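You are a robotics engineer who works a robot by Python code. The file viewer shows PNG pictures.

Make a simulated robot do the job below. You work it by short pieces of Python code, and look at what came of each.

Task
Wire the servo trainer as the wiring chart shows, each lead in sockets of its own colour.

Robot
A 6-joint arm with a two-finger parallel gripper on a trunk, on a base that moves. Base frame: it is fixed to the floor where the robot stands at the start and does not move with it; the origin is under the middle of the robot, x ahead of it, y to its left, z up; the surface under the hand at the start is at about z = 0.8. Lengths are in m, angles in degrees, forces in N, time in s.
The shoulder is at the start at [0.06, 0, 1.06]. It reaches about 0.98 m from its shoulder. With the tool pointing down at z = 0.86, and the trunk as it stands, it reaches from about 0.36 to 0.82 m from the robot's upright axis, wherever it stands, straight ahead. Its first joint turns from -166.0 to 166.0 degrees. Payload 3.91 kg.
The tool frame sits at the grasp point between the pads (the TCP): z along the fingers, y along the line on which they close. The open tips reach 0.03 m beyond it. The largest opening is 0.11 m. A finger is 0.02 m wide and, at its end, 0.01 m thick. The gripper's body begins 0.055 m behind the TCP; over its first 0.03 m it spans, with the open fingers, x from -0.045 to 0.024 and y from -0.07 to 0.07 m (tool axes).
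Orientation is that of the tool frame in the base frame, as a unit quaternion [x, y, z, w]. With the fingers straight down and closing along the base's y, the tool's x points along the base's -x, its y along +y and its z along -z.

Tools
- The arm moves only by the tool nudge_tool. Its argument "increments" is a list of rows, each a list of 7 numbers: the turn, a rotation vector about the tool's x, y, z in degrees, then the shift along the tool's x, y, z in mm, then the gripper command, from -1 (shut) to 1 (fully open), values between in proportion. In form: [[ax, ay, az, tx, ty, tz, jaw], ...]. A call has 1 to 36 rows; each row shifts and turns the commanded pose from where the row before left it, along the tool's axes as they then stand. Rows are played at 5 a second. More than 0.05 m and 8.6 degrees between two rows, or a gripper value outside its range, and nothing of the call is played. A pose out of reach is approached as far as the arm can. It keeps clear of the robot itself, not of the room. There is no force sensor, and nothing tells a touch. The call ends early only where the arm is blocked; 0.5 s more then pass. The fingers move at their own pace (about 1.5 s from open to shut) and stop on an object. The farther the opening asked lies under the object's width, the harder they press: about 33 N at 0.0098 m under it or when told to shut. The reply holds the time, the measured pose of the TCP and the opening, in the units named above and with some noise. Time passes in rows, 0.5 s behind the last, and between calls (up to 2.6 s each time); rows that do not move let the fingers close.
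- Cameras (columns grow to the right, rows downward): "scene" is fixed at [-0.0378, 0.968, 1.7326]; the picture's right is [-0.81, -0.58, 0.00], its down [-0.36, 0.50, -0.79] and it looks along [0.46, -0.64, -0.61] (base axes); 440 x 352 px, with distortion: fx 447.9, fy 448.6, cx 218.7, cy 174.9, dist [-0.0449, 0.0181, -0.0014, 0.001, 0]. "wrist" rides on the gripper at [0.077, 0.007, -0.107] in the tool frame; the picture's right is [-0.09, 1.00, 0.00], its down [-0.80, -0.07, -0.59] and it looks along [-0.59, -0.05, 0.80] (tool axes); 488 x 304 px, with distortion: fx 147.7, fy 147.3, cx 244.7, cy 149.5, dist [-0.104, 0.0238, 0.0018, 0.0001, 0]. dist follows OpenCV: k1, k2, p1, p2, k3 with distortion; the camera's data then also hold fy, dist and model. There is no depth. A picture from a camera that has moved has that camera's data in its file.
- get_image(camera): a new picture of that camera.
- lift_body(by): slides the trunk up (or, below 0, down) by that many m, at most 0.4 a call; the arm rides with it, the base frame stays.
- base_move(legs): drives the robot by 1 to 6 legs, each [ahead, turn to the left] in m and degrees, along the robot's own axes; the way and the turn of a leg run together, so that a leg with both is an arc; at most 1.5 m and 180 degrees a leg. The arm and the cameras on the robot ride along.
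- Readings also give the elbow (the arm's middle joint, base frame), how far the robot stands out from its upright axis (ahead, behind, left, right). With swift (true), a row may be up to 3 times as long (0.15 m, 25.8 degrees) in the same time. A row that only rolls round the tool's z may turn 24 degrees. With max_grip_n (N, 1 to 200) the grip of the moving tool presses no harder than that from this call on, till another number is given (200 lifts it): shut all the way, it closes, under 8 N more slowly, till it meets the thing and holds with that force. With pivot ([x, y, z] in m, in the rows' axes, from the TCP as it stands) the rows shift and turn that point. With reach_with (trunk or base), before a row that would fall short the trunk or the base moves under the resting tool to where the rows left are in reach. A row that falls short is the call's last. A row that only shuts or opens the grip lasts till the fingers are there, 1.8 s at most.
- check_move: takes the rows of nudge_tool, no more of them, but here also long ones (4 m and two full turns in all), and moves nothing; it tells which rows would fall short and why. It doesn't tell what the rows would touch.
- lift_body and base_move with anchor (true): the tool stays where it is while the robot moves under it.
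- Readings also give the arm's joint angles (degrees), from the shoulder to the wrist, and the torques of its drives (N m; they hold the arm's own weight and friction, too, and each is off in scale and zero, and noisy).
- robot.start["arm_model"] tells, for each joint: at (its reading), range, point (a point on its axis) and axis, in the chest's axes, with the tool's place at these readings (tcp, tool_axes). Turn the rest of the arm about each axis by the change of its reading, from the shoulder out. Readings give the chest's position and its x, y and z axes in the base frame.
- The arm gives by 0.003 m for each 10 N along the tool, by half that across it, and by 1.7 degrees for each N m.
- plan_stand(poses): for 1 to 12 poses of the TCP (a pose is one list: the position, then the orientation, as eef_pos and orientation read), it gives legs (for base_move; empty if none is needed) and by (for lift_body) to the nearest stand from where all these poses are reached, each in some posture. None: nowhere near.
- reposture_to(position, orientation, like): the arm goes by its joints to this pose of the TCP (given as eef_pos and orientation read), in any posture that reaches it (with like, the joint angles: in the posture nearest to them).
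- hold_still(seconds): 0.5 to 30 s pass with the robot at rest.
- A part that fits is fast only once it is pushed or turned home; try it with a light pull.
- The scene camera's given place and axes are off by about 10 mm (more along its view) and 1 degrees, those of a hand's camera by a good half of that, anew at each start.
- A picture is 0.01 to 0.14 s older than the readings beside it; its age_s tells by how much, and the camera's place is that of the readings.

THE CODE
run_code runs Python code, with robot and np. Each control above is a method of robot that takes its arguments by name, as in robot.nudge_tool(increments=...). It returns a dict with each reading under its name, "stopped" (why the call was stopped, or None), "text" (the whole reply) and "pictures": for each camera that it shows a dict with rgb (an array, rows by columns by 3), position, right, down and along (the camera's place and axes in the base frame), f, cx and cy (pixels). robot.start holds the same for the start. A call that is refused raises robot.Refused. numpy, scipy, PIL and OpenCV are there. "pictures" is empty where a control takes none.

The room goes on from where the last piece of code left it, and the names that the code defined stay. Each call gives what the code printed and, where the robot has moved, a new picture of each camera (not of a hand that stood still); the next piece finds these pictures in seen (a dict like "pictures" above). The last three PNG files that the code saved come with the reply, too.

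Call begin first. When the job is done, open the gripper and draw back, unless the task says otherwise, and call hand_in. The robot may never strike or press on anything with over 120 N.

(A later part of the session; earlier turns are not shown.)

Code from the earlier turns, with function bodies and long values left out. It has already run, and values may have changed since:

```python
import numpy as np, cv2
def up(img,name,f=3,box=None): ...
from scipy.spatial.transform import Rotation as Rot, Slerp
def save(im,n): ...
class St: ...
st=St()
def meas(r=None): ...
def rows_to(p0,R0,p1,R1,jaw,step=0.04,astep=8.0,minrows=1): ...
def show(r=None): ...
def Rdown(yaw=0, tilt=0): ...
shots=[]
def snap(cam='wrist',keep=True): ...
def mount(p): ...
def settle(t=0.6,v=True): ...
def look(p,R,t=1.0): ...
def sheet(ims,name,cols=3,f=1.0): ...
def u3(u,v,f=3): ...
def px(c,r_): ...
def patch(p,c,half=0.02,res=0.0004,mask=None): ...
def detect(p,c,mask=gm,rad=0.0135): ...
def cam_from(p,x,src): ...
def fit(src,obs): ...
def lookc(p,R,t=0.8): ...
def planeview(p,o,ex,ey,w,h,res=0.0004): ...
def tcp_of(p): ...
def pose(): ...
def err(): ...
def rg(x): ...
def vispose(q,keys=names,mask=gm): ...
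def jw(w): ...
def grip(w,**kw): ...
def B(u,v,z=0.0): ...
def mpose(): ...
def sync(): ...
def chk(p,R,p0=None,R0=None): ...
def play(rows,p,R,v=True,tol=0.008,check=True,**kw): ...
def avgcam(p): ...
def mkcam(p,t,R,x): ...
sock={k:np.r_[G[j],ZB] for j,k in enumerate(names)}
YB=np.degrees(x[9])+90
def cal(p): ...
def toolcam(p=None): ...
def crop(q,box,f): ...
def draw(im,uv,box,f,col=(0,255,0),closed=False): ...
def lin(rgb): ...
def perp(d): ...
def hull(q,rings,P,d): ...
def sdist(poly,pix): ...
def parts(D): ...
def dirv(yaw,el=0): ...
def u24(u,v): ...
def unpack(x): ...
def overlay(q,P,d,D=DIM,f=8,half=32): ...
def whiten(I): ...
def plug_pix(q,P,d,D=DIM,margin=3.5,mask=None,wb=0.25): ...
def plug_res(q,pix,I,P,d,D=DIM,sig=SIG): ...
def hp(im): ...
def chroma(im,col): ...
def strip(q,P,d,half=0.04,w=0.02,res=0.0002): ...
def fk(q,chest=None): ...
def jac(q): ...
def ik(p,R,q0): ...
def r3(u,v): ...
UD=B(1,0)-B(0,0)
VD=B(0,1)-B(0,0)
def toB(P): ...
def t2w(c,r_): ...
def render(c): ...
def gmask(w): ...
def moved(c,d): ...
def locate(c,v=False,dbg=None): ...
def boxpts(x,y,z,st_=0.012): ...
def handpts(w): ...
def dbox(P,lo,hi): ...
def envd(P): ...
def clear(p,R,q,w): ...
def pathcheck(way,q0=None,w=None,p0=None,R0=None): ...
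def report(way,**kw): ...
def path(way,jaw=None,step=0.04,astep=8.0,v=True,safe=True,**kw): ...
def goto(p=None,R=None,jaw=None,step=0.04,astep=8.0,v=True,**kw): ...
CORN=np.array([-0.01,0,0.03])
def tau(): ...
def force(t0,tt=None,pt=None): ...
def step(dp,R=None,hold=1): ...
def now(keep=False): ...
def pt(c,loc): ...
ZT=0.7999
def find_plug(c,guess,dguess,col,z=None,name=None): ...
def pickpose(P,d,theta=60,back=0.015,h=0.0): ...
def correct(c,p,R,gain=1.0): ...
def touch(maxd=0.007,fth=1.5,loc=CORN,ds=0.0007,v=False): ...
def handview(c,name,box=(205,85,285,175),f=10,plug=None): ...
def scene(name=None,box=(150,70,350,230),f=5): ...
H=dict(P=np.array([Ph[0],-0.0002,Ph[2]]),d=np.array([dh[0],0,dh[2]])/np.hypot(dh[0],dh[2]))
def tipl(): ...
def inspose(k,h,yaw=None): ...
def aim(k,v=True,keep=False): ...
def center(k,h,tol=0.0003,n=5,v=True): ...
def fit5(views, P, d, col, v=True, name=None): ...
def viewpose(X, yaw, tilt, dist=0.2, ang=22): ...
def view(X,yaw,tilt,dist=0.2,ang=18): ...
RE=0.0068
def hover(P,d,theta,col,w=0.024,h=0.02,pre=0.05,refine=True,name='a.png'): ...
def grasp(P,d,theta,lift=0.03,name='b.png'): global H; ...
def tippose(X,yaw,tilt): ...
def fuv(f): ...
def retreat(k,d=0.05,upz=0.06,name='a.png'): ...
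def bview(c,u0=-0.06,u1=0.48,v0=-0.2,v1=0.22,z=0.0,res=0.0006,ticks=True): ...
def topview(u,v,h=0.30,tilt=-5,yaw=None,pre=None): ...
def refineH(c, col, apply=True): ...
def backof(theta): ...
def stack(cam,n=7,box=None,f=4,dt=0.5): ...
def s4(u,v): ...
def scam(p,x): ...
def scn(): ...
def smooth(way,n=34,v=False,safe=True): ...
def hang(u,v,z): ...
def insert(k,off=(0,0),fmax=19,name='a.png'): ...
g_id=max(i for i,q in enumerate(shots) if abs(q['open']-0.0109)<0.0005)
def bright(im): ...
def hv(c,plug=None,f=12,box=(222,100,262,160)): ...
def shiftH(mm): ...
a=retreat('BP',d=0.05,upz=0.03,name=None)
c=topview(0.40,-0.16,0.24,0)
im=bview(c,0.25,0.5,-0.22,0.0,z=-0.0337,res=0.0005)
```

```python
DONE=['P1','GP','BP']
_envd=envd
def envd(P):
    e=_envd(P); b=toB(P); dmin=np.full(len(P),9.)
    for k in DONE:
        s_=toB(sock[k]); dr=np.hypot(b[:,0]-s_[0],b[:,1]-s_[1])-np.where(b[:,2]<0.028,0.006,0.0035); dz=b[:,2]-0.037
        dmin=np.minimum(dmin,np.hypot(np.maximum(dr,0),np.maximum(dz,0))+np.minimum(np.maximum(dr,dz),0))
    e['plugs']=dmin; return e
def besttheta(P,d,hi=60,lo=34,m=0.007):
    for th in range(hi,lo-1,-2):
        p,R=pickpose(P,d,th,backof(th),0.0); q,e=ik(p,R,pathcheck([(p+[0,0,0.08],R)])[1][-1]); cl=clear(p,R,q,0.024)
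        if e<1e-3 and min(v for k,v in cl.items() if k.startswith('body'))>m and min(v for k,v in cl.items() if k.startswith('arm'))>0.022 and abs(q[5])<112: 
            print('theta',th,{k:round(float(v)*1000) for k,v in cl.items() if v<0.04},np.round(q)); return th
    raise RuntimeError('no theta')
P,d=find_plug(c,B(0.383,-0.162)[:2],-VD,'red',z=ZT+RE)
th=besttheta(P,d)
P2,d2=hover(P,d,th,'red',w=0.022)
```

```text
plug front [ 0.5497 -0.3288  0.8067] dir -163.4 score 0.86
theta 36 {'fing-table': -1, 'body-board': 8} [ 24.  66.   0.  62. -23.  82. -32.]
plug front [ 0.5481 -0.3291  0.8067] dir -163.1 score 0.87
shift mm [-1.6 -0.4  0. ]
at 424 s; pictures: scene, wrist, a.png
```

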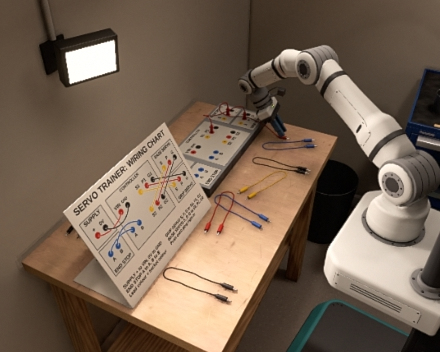

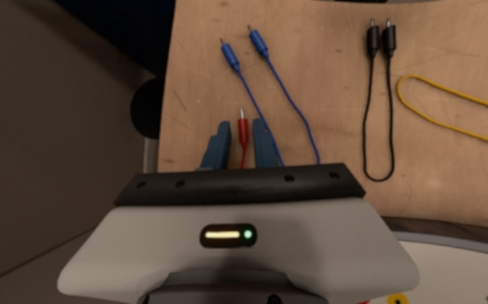

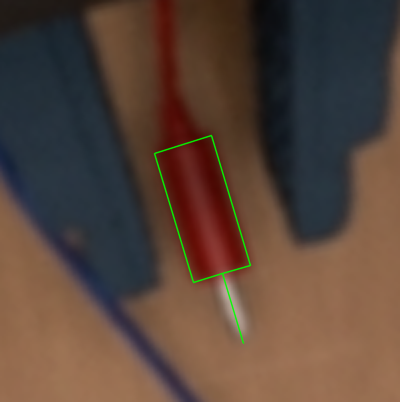

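```python
c=now(); show(); print(pt(c,CORN))
up(c['rgb'][10:190,190:350],'a.png',6); scene('b.png',box=(235,95,330,165),f=11)
```

```text
t 424.3 pos [ 0.577  -0.3215  0.8479] err mm [-2.  -1.4 -2.1] rot err [ 0.09 -0.22 -0.37] open 0.0219 q [24.4, 63.7, 0.0, 62.8, -22.6, 82.8, -31.9] stopped None
[ 0.56761164 -0.32367632  0.81724147]
at 424 s; pictures: a.png, b.png
```

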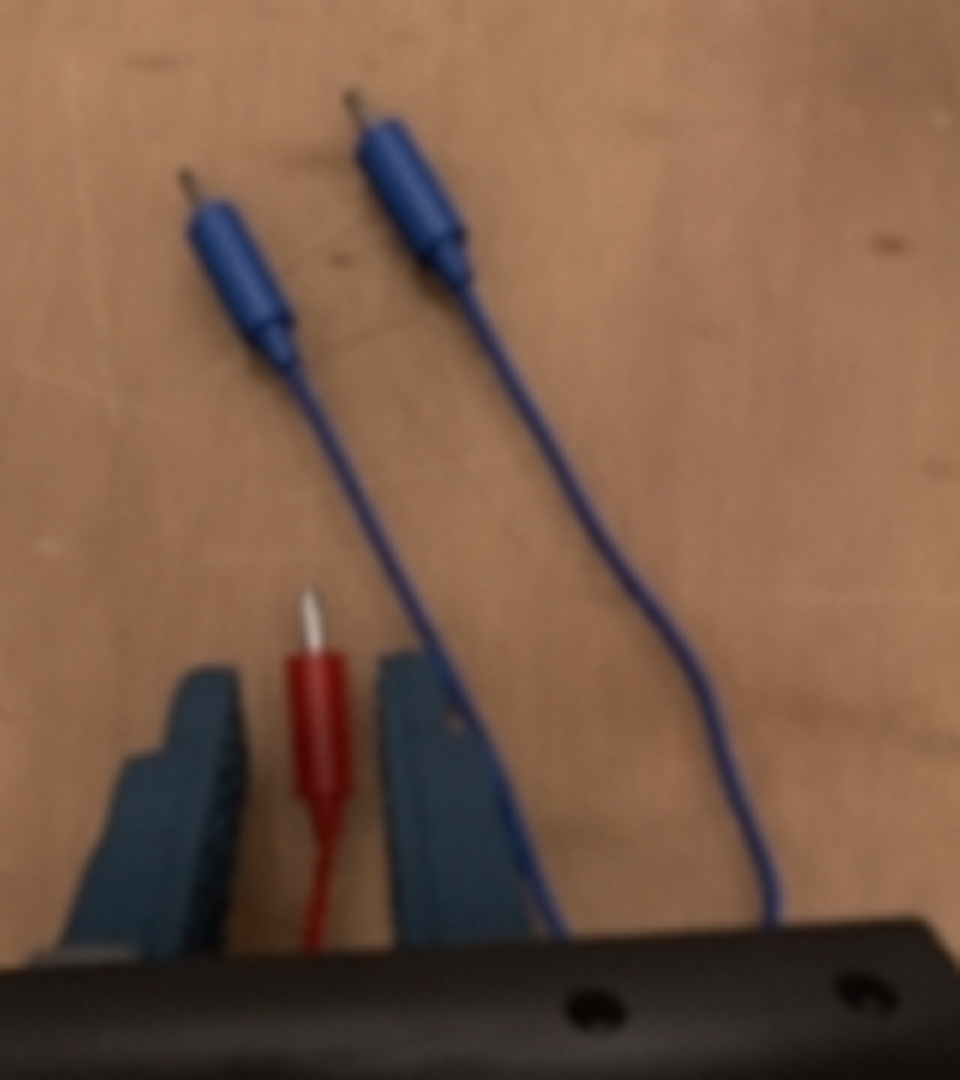

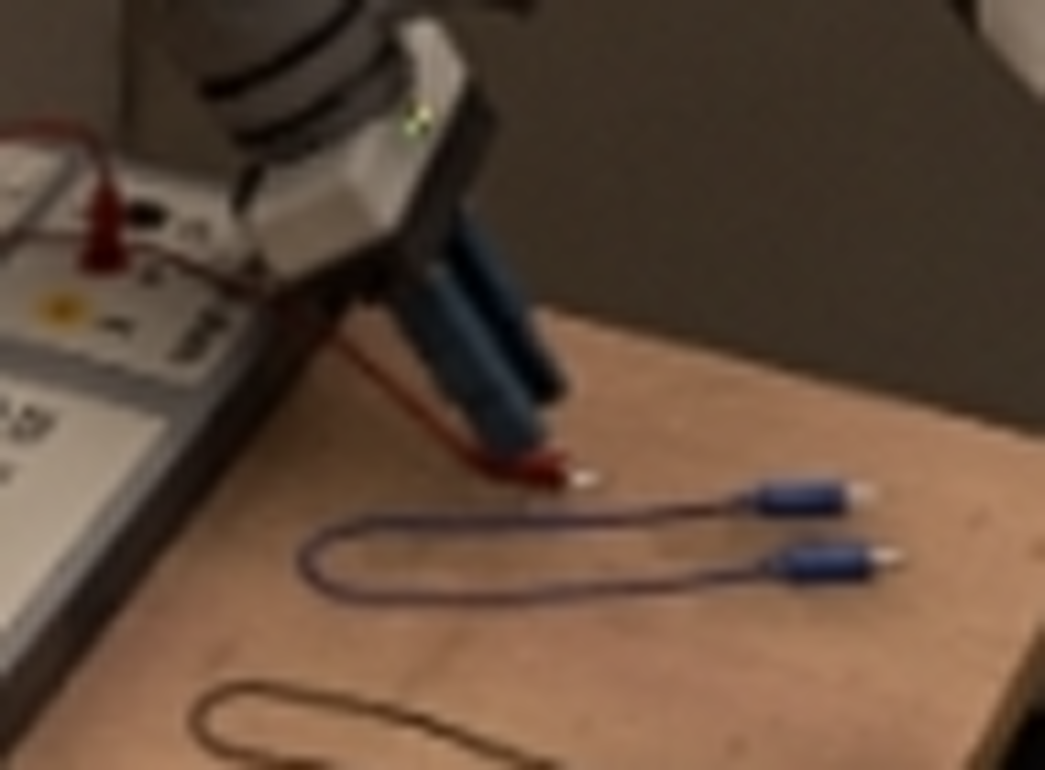

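```python
grip(0.020)
grasp(P2*0.4+P*0.6,d2,th); refineH(shots[-1],'red',apply=False)
```

```text
{'fing-table': -1, 'body-board': 8} qmin [ 24.  64.   0.  62. -23.  82. -32.] qmax [ 24.  65.   0.  63. -22.  83. -32.] min|q6| 82 step 1 ikerr 0.0001
touch [ 2.5 -0.7  2.8] corner [ 0.5689 -0.3212  0.7997]
open 0.0112
{'P': array([ 0.01107072, -0.0002    ,  0.03681406]), 'd': array([0.81102095, 0.        , 0.5850171 ])}
open 0.0112
front edge shift mm -0.6
at 431 s; pictures: scene, wrist, b.png
```

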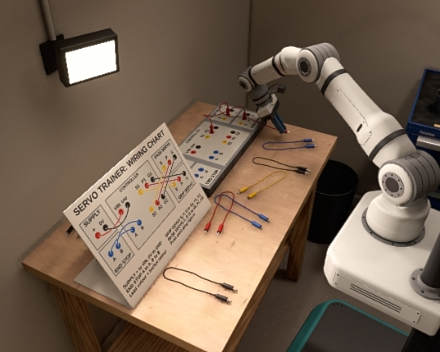

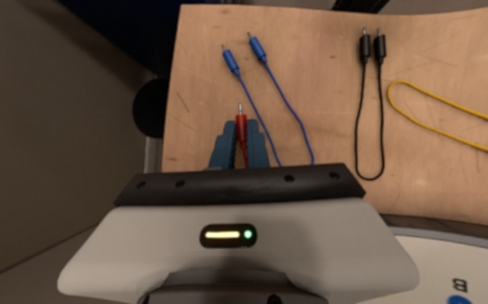

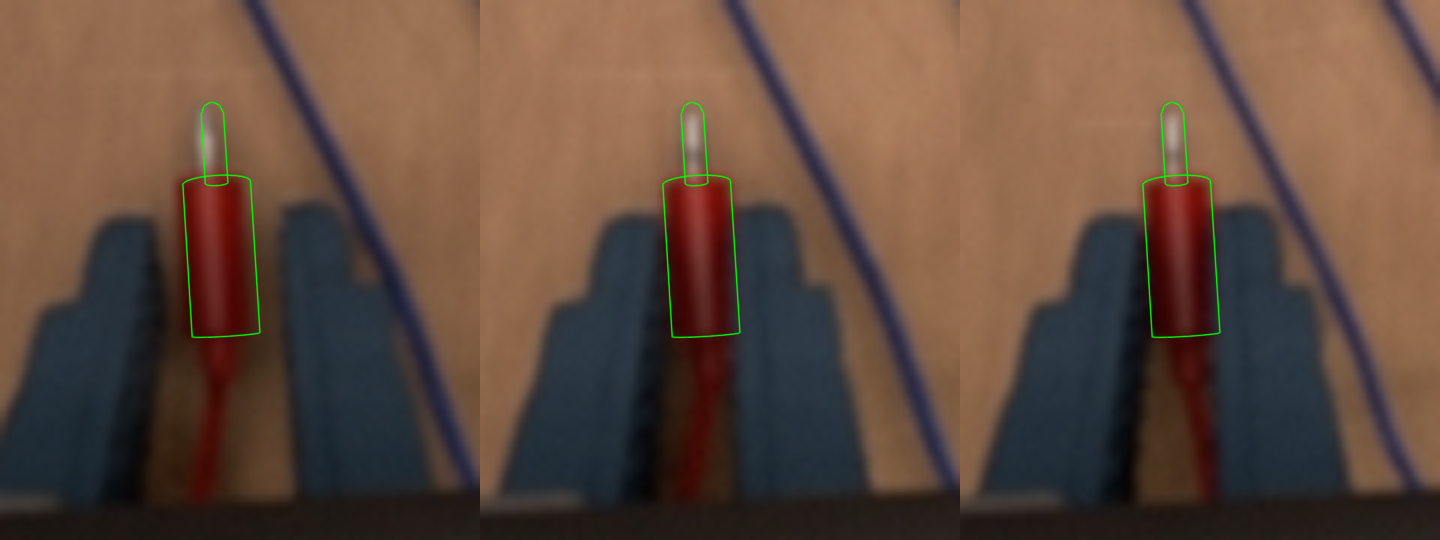

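```python
al=np.degrees(np.arctan2(H['d'][0],H['d'][2]))
way=[tippose(B(0.39,-0.15,0.10),YB+5,-25),tippose(B(0.39,-0.11,0.235),YB,0),tippose(B(0.29,-0.08,0.215),YB,15)]
report(way); smooth(way,32); settle(0.5,v=False); a=scene(box=(180,30,330,170),f=4.5)
p,R=inspose('P2',0.02)
way=[tippose(B(0.25,-0.06,0.10),YB,45),(p+[0,0,0.015]-VD*0.015,R),(p,R)]
report(way); smooth(way,32); settle(0.5,v=False); b_=scene(box=(180,30,330,170),f=4.5)
c,e=aim('P2'); sheet([a,b_],'b.png',2); handview(c,'a.png',box=(130,40,400,180),f=4,plug=(H['P'],H['d']))
```

```text
{} qmin [ 23.  27.   0.  57. -23.  57. -38.] qmax [ 29.  62.   0.  84.   9.  88. -32.] min|q6| 57 step 5 ikerr 0.0
{'fing-board': 39} qmin [  23.   24.    0.   84.   10.   23. -153.] qmax [ 25.  41.   0. 115. 128.  56. -36.] min|q6| 23 step 22 ikerr 0.0001
tip-sock u,v,z mm [-1.01  2.84 16.59] n 21 rms 0.11 axis [-0.1  0.2]
at 445 s; pictures: scene, wrist, b.png, a.png
```

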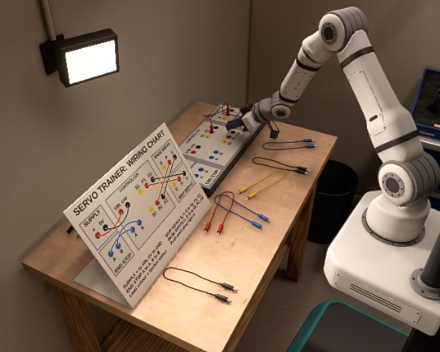

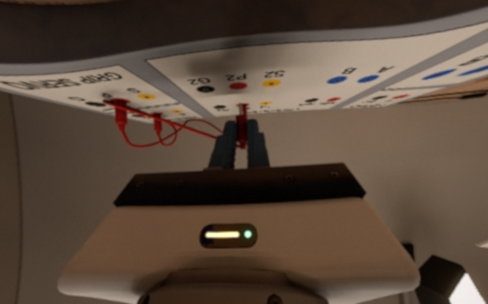

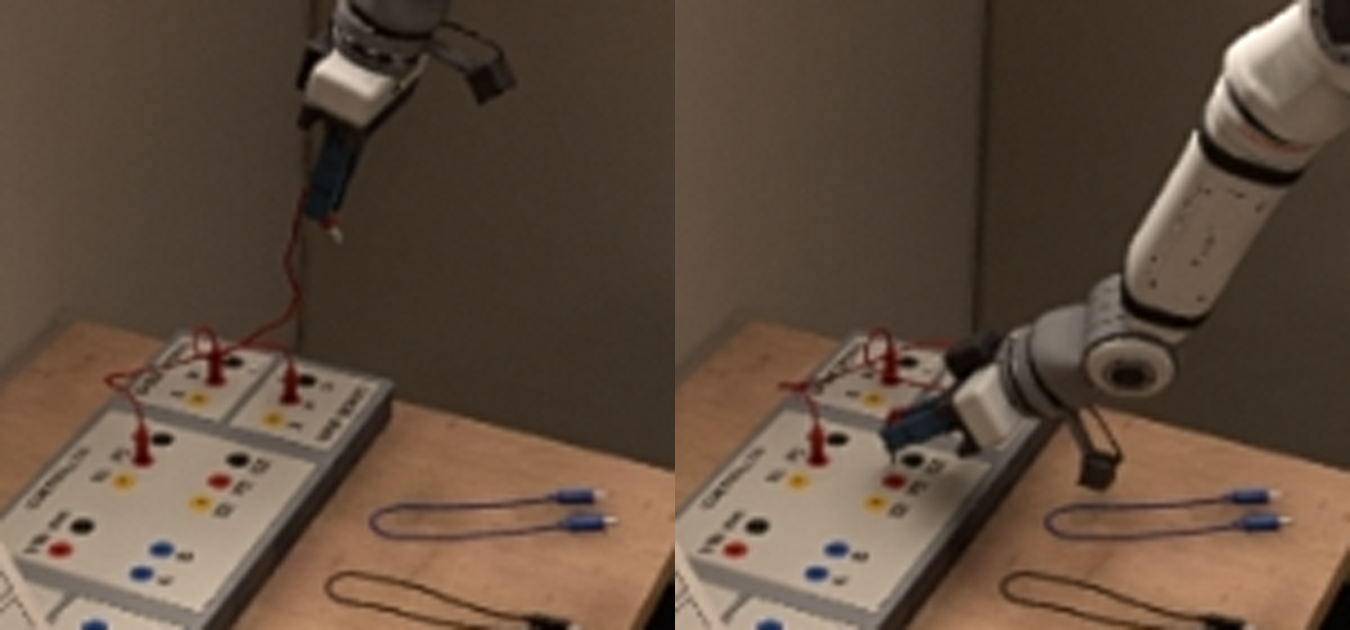

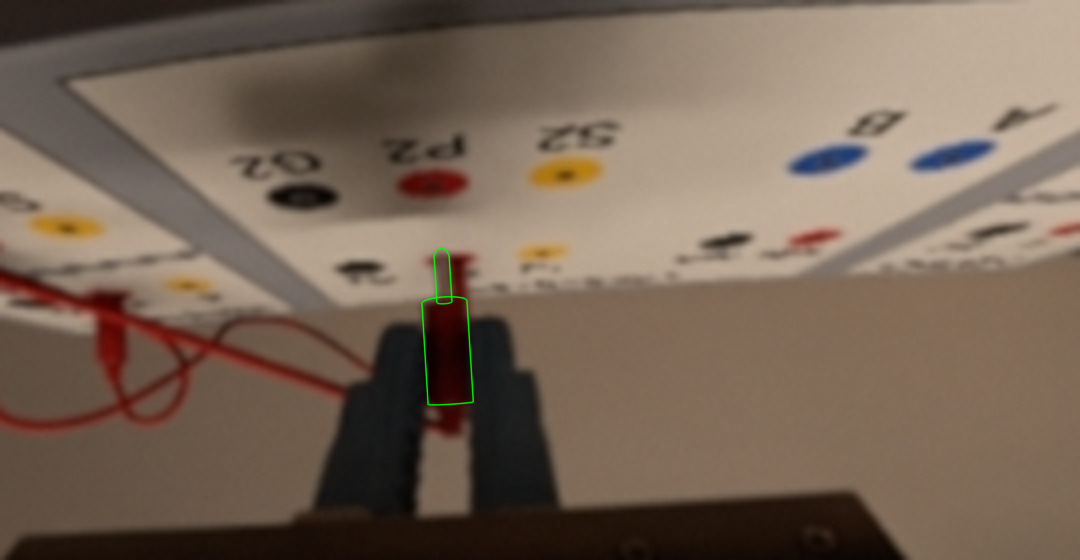

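```python
up(c['rgb'][85:165,90:260],'b.png',8)
way=[tippose(B(0.27,-0.02,0.04),YB,al),tippose(B(0.37,-0.07,0.07),YB,35),tippose(B(0.42,-0.05,0.10),YB,20)]
report(way); smooth(way,26); settle(0.5,v=False); c=now(True)
up(c['rgb'][20:180,130:370],'a.png',5); scene('c.png',box=(190,70,290,150),f=10)
```

```text
{} qmin [  23.   37.    0.   71.   17.   26. -154.] qmax [ 34.  45.   0. 113. 129.  50. -51.] min|q6| 26 step 13 ikerr 0.0001
at 451 s; pictures: scene, wrist, b.png, a.png, c.png
```

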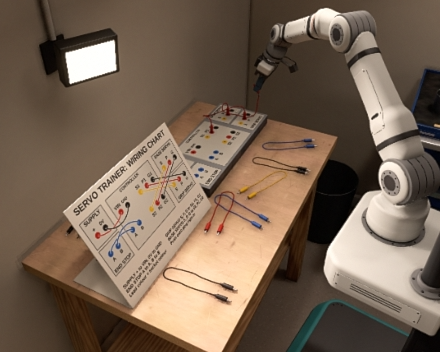

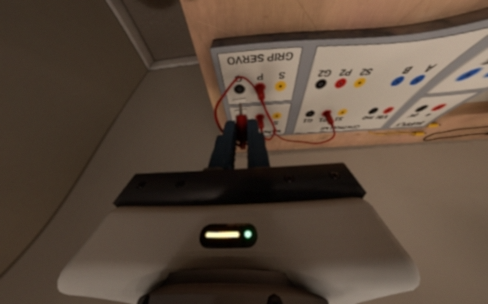

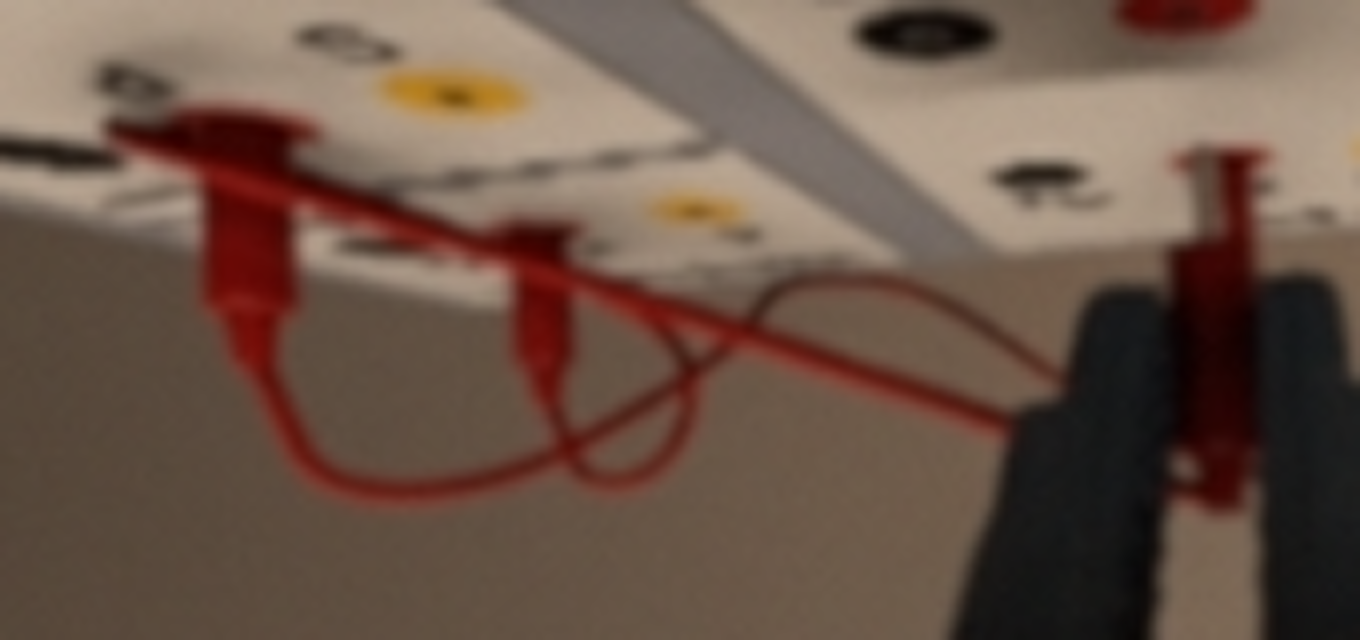

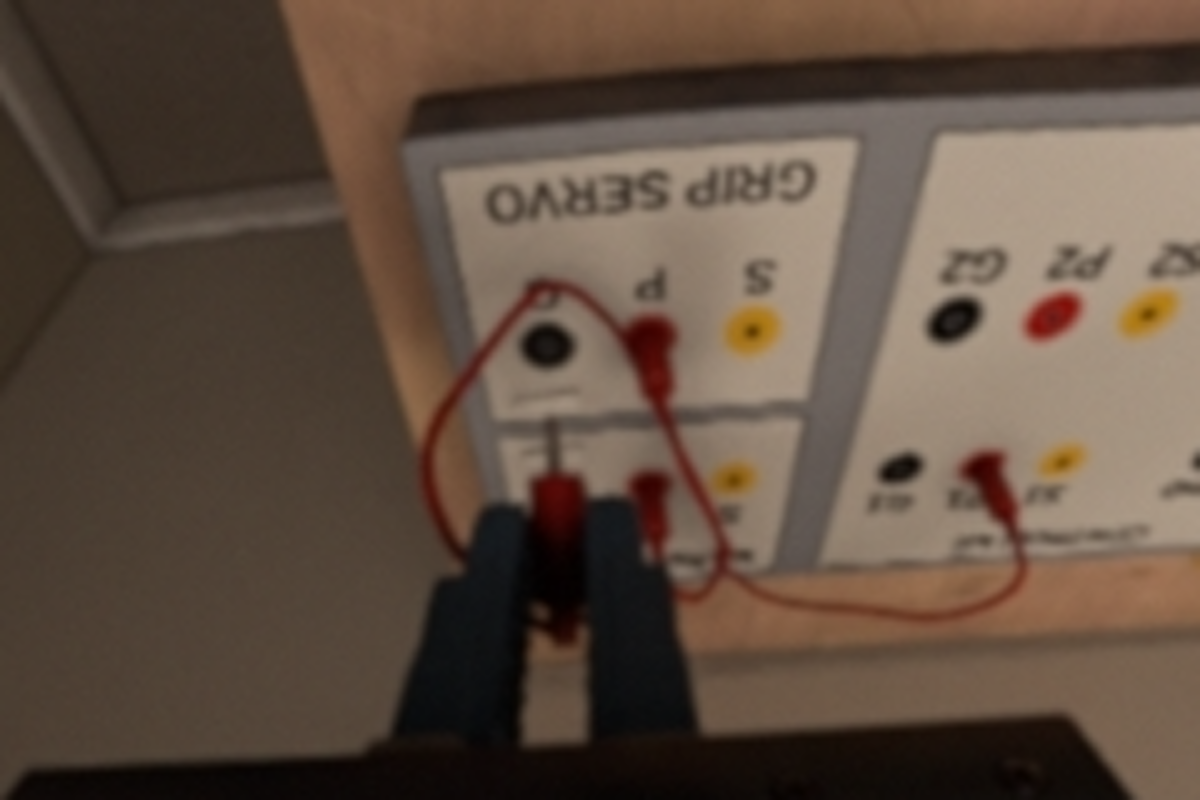

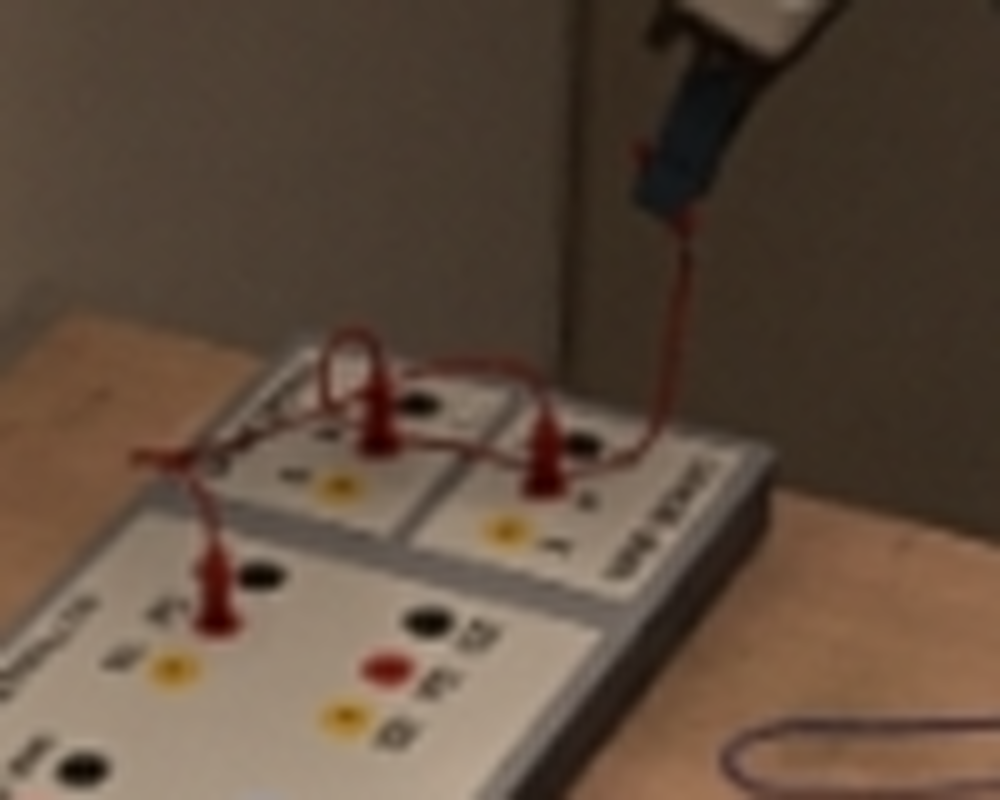

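```python
way=[tippose(B(0.44,-0.01,0.17),YB,20),tippose(B(0.43,0.05,0.25),YB,25),tippose(B(0.39,0.06,0.285),YB,30)]
report(way); smooth(way,26); settle(0.5,v=False); a=scene(box=(170,20,300,160),f=5)
way=[tippose(B(0.30,0.05,0.27),YB,30),tippose(B(0.22,0.02,0.205),YB,35)]
report(way); smooth(way,22); settle(0.5,v=False); b_=scene(box=(170,20,300,160),f=5); c=now(True)
sheet([a,b_],'b.png',2); up(c['rgb'][20:180,100:370],'a.png',4)
```

```text
{} qmin [ 27.  45.   0. -15.  14.  49. -51.] qmax [ 32.  74.   0.  72.  18.  95. -30.] min|q6| 49 step 18 ikerr 0.0002
{} qmin [ 16.  26.   0.  38.  17.  33. -43.] qmax [ 27.  49.   0.  91.  26.  69. -36.] min|q6| 33 step 6 ikerr 0.0
at 462 s; pictures: scene, wrist, b.png, a.png
```

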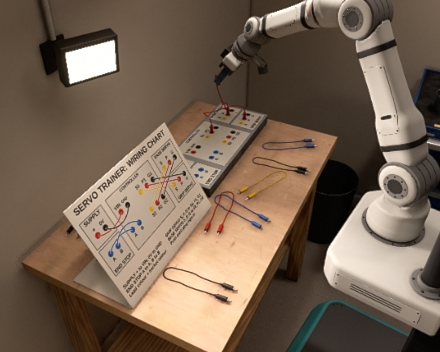

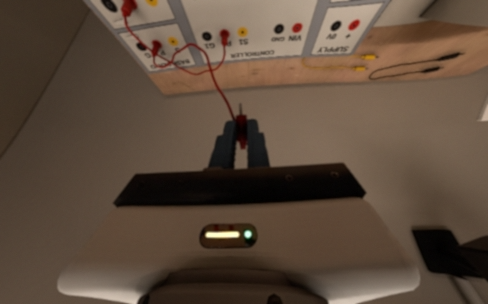

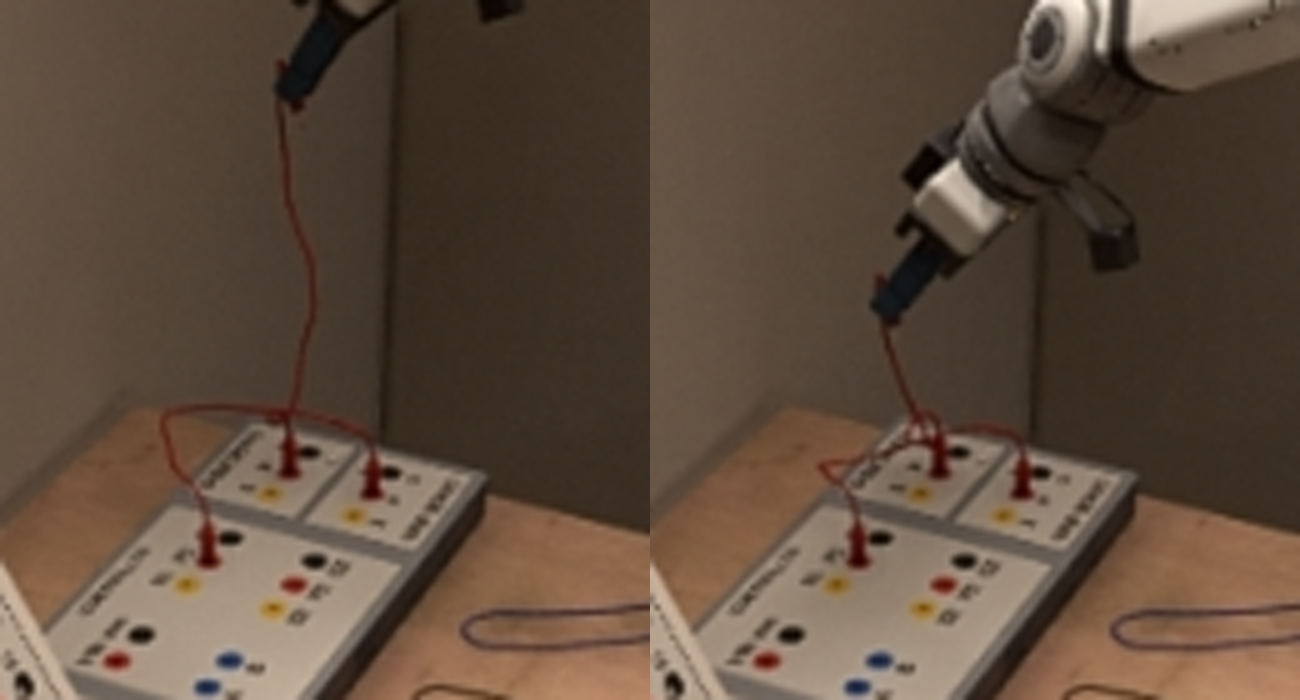

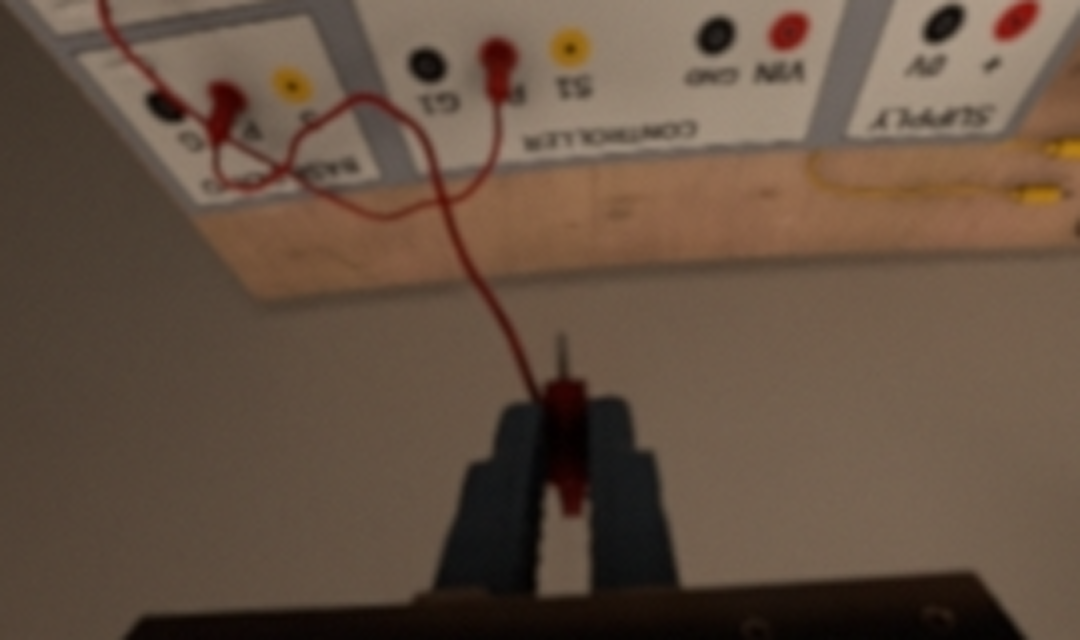

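```python
p,R=inspose('P2',0.022)
way=[tippose(B(0.23,-0.02,0.10),YB,45),(p+[0,0,0.015]-VD*0.008-UD*0.005,R),(p,R)]
report(way); smooth(way,32); settle(0.5,v=False); scene('b.png',box=(180,70,300,160),f=8)
c,e=aim('P2'); handview(c,'a.png',box=(100,60,330,170),f=5,plug=(H['P'],H['d']))
```

```text
{} qmin [  16.   26.    0.   91.   27.   20. -153.] qmax [ 23.  41.   0. 113. 128.  33. -44.] min|q6| 20 step 15 ikerr 0.0001
tip-sock u,v,z mm [ 0.11  1.86 18.98] n 23 rms 0.16 axis [-0.1  0.3]
at 469 s; pictures: scene, wrist, b.png, a.png
```

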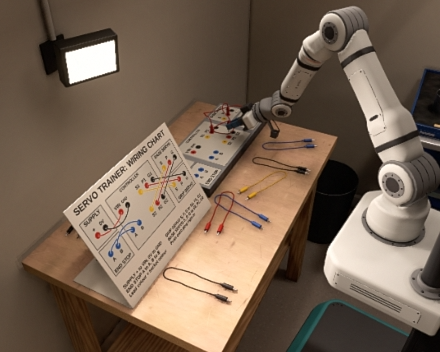

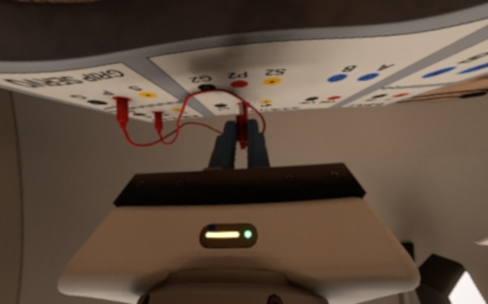

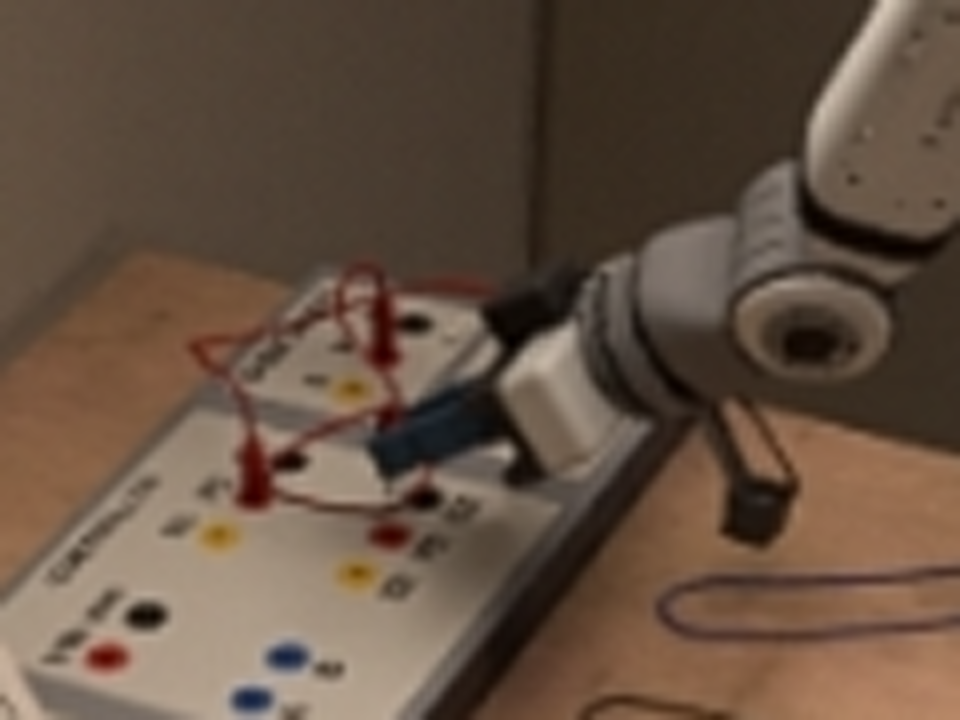

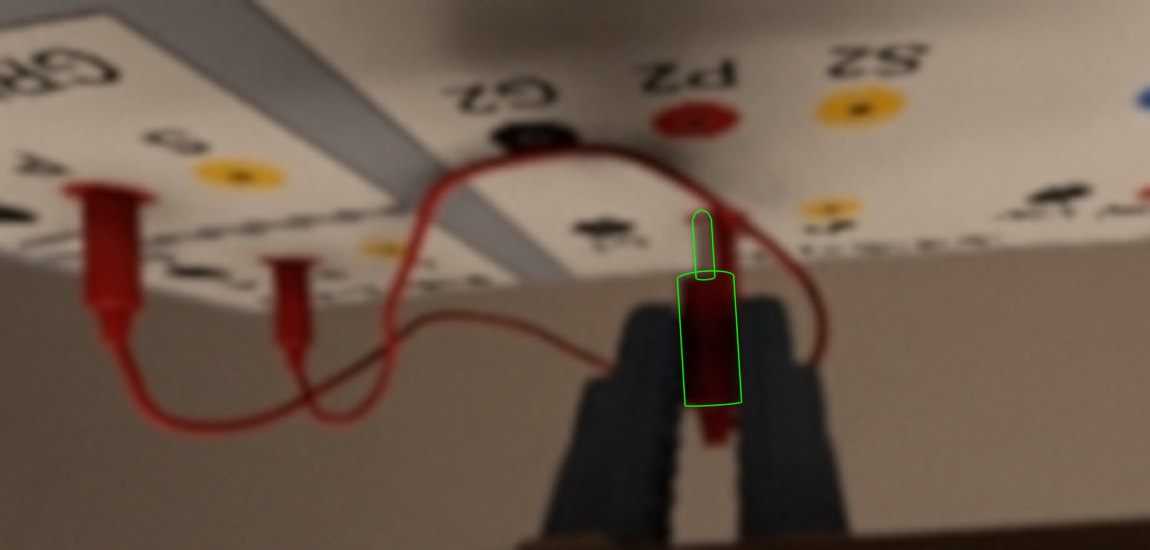

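```python
def insert2(k,name='a.png'):
    tried=0.0
    for sh in (0,None,None,None):
        if sh is None:
            cs=st.R.apply([H['d'][2],0,-H['d'][0]]); fs=st.fmiss@cs
            cand=[x for x in ((1.4,-1.4,2.8,-2.8) if fs<0 else (-1.4,1.4,-2.8,2.8)) if x not in done_]; shiftH(cand[0]-tried); tried=cand[0]; done_.append(tried); print('retry with shift',tried)
        else: done_=[]
        r=insert(k,name=name)
        if r!='miss': break
    if r=='home': DONE.append(k)
    return r
_force=force
def force(*a,**k):
    f=_force(*a,**k); st.fmiss=f; return f
H['P']=H['P']-H['d']*0.0004
print(insert2('P2'))
```

```text
-1.1,0.1,1.7:-0 -1.0,0.1,0.4:-0 -0.0,0.7,0.2:-0 0.4,-0.0,-1.0:-0 -0.3,-0.2,-2.1:0 0.0,0.2,-3.2:0 0.0,0.3,-3.7:1 0.1,0.1,-4.8:2 -0.0,0.2,-6.3:3 0.0,0.2,-7.6:1 0.1,0.0,-8.2:2 0.1,0.0,-8.4:4 0.1,0.0,-9.0:6 -0.2,0.4,-10.0:7 0.2,0.2,-12.2:7 -0.0,0.1,-14.0:7 -0.1,0.1,-14.3:7 0.1,0.2,-14.3:9 0.2,0.1,-14.3:11 0.1,0.2,-14.2:15 0.3,0.3,-14.3:19
P2 home F [-2.4  2.9 19.1] n 5 axis [1.3 0.3] open 0.0112
eased [-0.3  4.6  1.8] -14.27
tip-sock u,v,z mm [  0.73  -0.81 -15.47] n 8 rms 0.17 axis [-0.1  0. ]
home
at 486 s; pictures: scene, wrist, a.png
```

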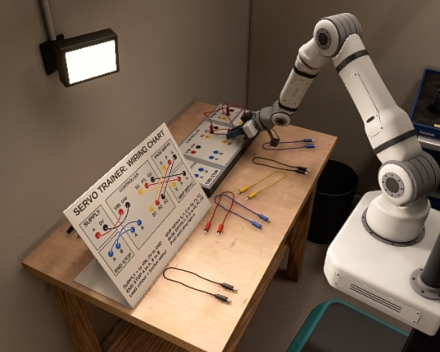

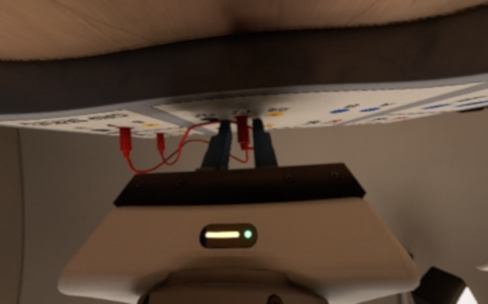

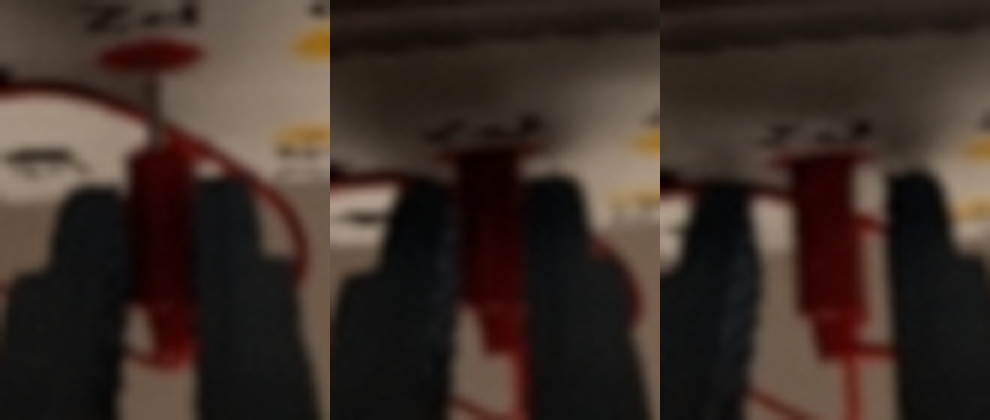

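```python
a=retreat('P2',d=0.06,upz=0.05,name=None)
grip(0.11)
c1=topview(0.32,-0.02,0.28,-5,pre=[(B(0.28,-0.08,0.17),Rdown(YB,25))])
c2=topview(0.32,-0.12,0.26,10)
sheet([bview(c,0.15,0.5,-0.1,0.22,res=0.0005) for c in (c1,c2)],'a.png',2)
scene('b.png',box=(180,85,290,160),f=9)
```

```text
F [ 0.2 -1.1  1.4]
at 497 s; pictures: scene, wrist, a.png, b.png
```

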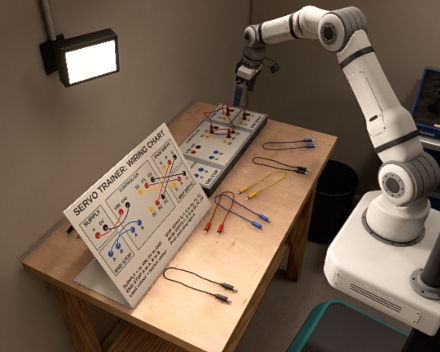

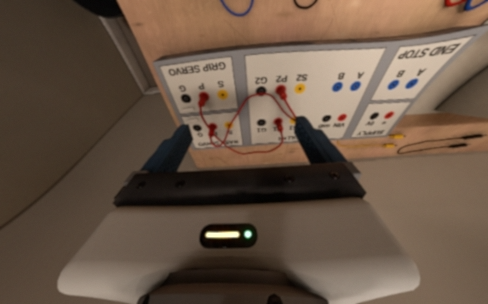

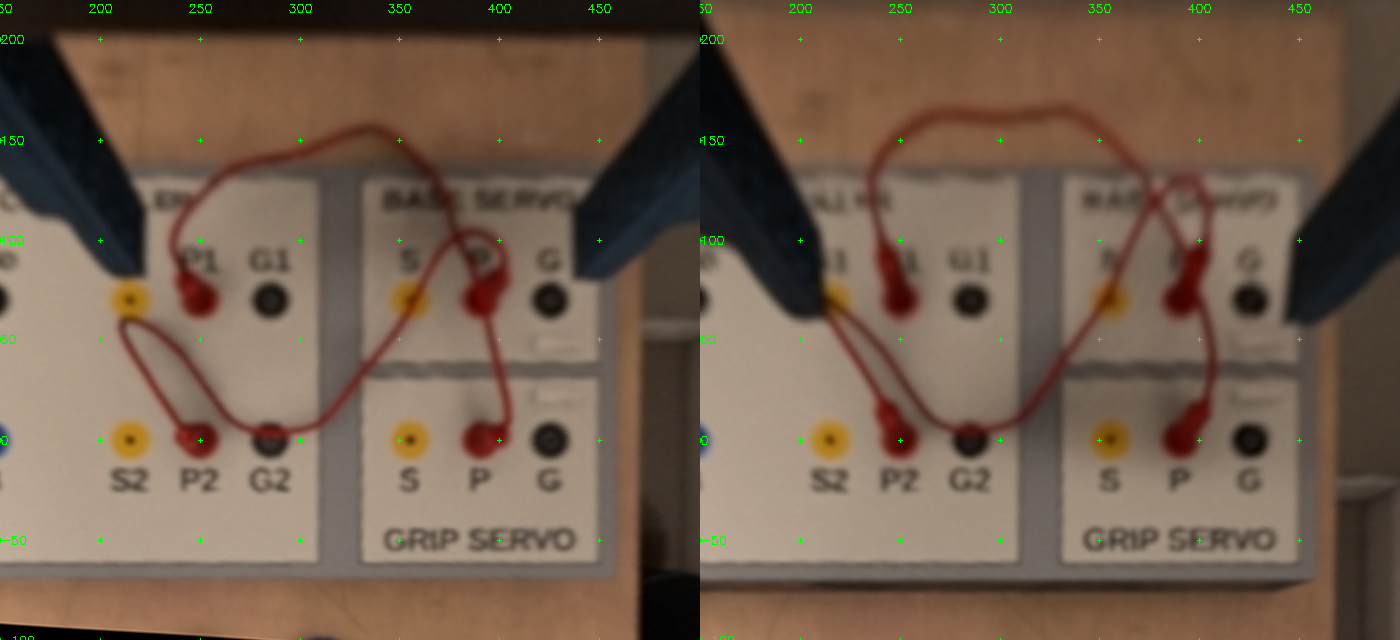

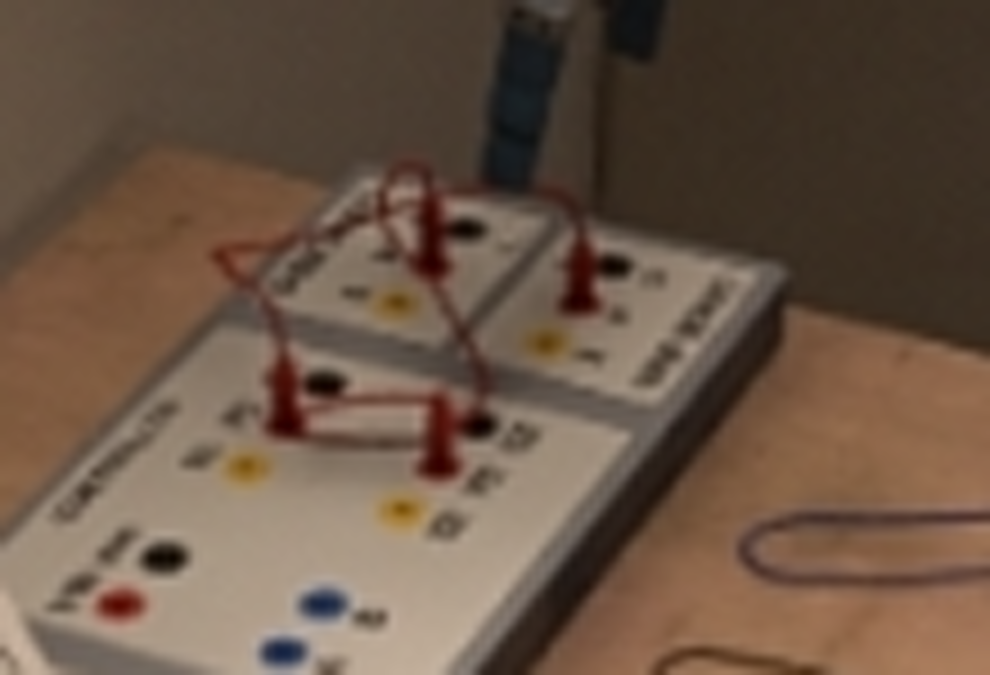

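```python
TIP=np.array([0,0,0.03])
def fpose(X,R): return np.array(X)-R.apply(TIP),R
def Rclose(ang,lean=0,leandir=None):
    # tool down, yaw 'ang' against the board; then leaned so that the wrist moves toward -v by 'lean' degrees
    R=Rdown(YB+ang,0); ld=-VD if leandir is None else leandir
    return Rot.from_rotvec(np.cross([0,0,1.],ld)*np.radians(lean))*R
Rg=Rclose(100)
X=B(0.303,0.006,0.0)
way=[fpose(X+[0,0,0.14],Rg),fpose(X+[0,0,0.03],Rg)]
q_=report(way,w=0.02); path(way[:1],jaw=jw(0.02),v=False); path(way[1:],step=0.02,v=False); settle(0.6,v=False); c=locate(now(True),True)
print(toB(pt(c,TIP)))
save(bview(c,0.25,0.35,-0.05,0.05,z=0.002,res=0.00015),'a.png')
```

```text
{'fing-board': 30} qmin [  18.   41.    0.   58.    0.   55. -127.] qmax [ 23.  56.   0.  75.   6.  72. -34.] min|q6| 55 step 6 ikerr 0.0001
locate n 14 d [-0.01 -0.74  0.7 ] [ 0.01 -0.    0.08] rms 0.07
[0.30242321 0.0051433  0.02719907]
at 502 s; pictures: scene, wrist, a.png
```

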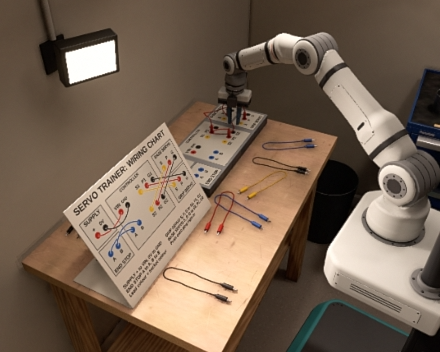

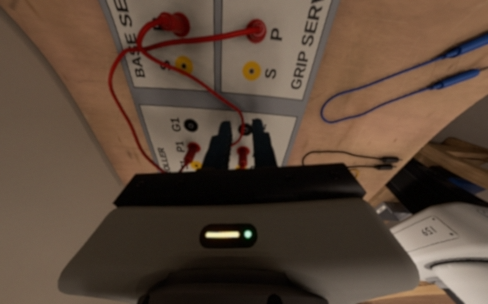

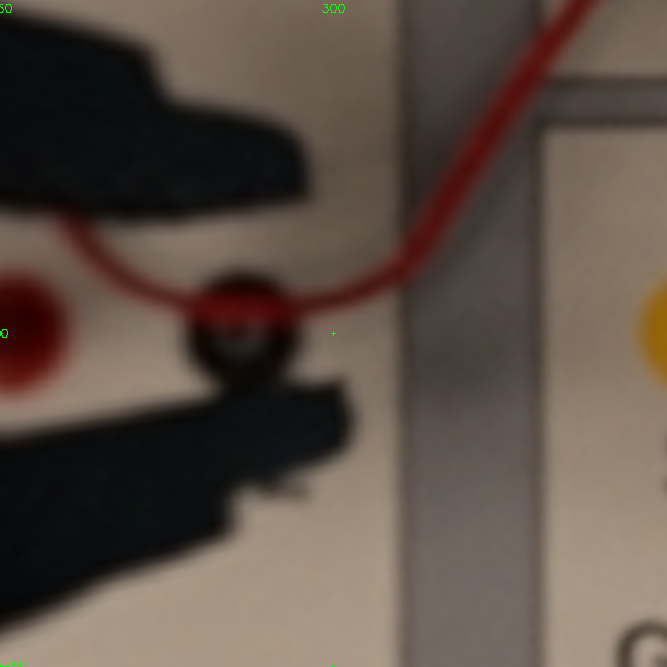

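```python
X=B(0.300,0.006,0.0)
correct(c,*fpose(X+[0,0,0.008],Rg)); c=locate(now()); correct(c,*fpose(X+[0,0,0.0025],Rg))
f=touch(loc=TIP,fth=2.0,ds=0.0007); c=locate(now()); print(f,toB(pt(c,TIP)))
grip(0.0006); settle(0.5); 
goto(st.p+[0,0,0.03],step=0.01,v=False); c=now(); print(st.last['opening'])
handview(c,'a.png',box=(100,10,330,170),f=4)
```

```text
[-1.70873952  1.81590433  2.90008677] [ 0.29892557  0.0069067  -0.00084863]
t 508.0 pos [ 0.717  -0.2165  0.8703] err mm [ 0.7  1.2 -1.3] rot err [ 0.18  0.09 -0.2 ] open 0.0025 q [18.3, 57.9, 0.0, 64.3, 0.2, 57.9, -127.3] stopped None
0.0025
at 509 s; pictures: scene, wrist, a.png
```

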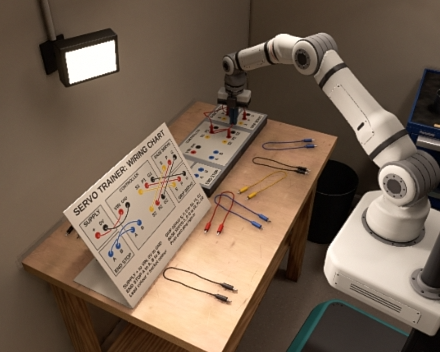

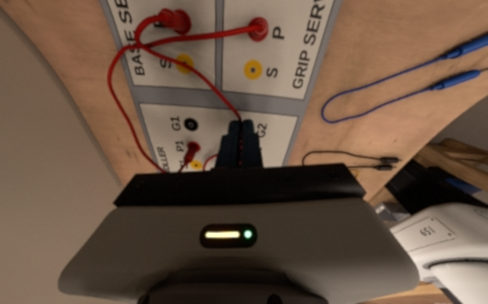

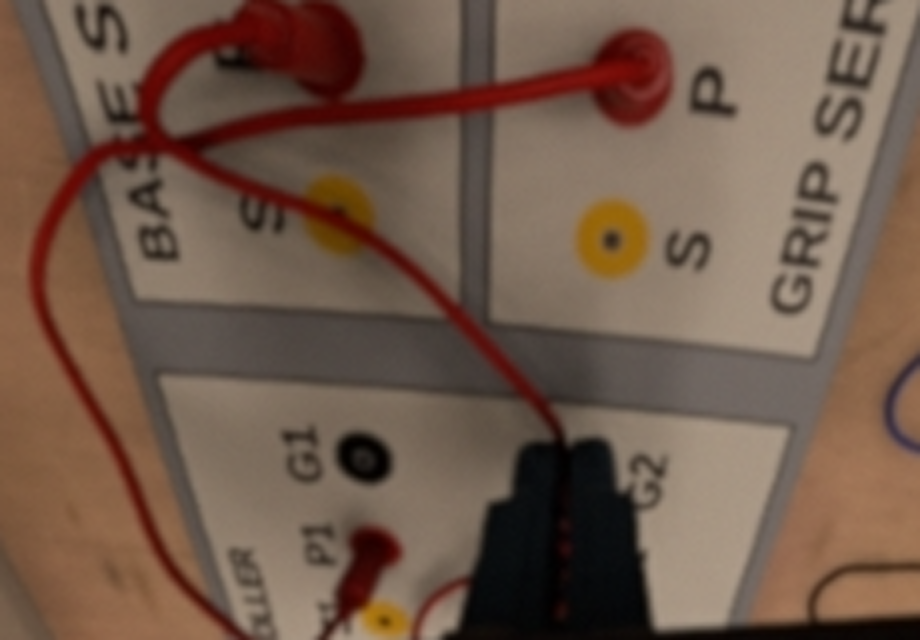

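```python
way=[fpose(B(0.295,0.02,0.09),Rclose(95,5)),fpose(B(0.28,0.08,0.125),Rclose(85,20)),fpose(B(0.272,0.135,0.09),Rclose(80,30)),fpose(B(0.27,0.148,0.065),Rclose(80,32))]
report(way); smooth(way,30); settle(0.5); a=scene(box=(170,70,290,160),f=6)
grip(0.016); settle(0.5,v=False)
goto(st.p+st.R.apply([0,0,-0.07]),step=0.012,v=False); b_=scene(box=(170,70,290,160),f=6); sheet([a,b_],'b.png',2)
path([(B(0.30,0.03,0.19),Rclose(40,10))],v=False); grip(0.11)
c1=topview(0.32,-0.02,0.28,-5); c2=topview(0.32,-0.12,0.26,10)
sheet([bview(c,0.15,0.5,-0.1,0.22,res=0.0005) for c in (c1,c2)],'a.png',2)
```

```text
{'fing-plugs': 38} qmin [  15.   48.    0.   63.    0.   33. -128.] qmax [  18.   56.    0.   66.   23.   60. -117.] min|q6| 33 step 3 ikerr 0.0
t 516.2 pos [ 0.8365 -0.169   0.9288] err mm [ 0.5 -0.7 -2.1] rot err [ 0.41 -0.02 -0.39] open 0.0025 q [15.5, 56.2, 0.0, 63.3, 23.7, 33.1, -120.7] stopped None
at 526 s; pictures: scene, wrist, b.png, a.png
```

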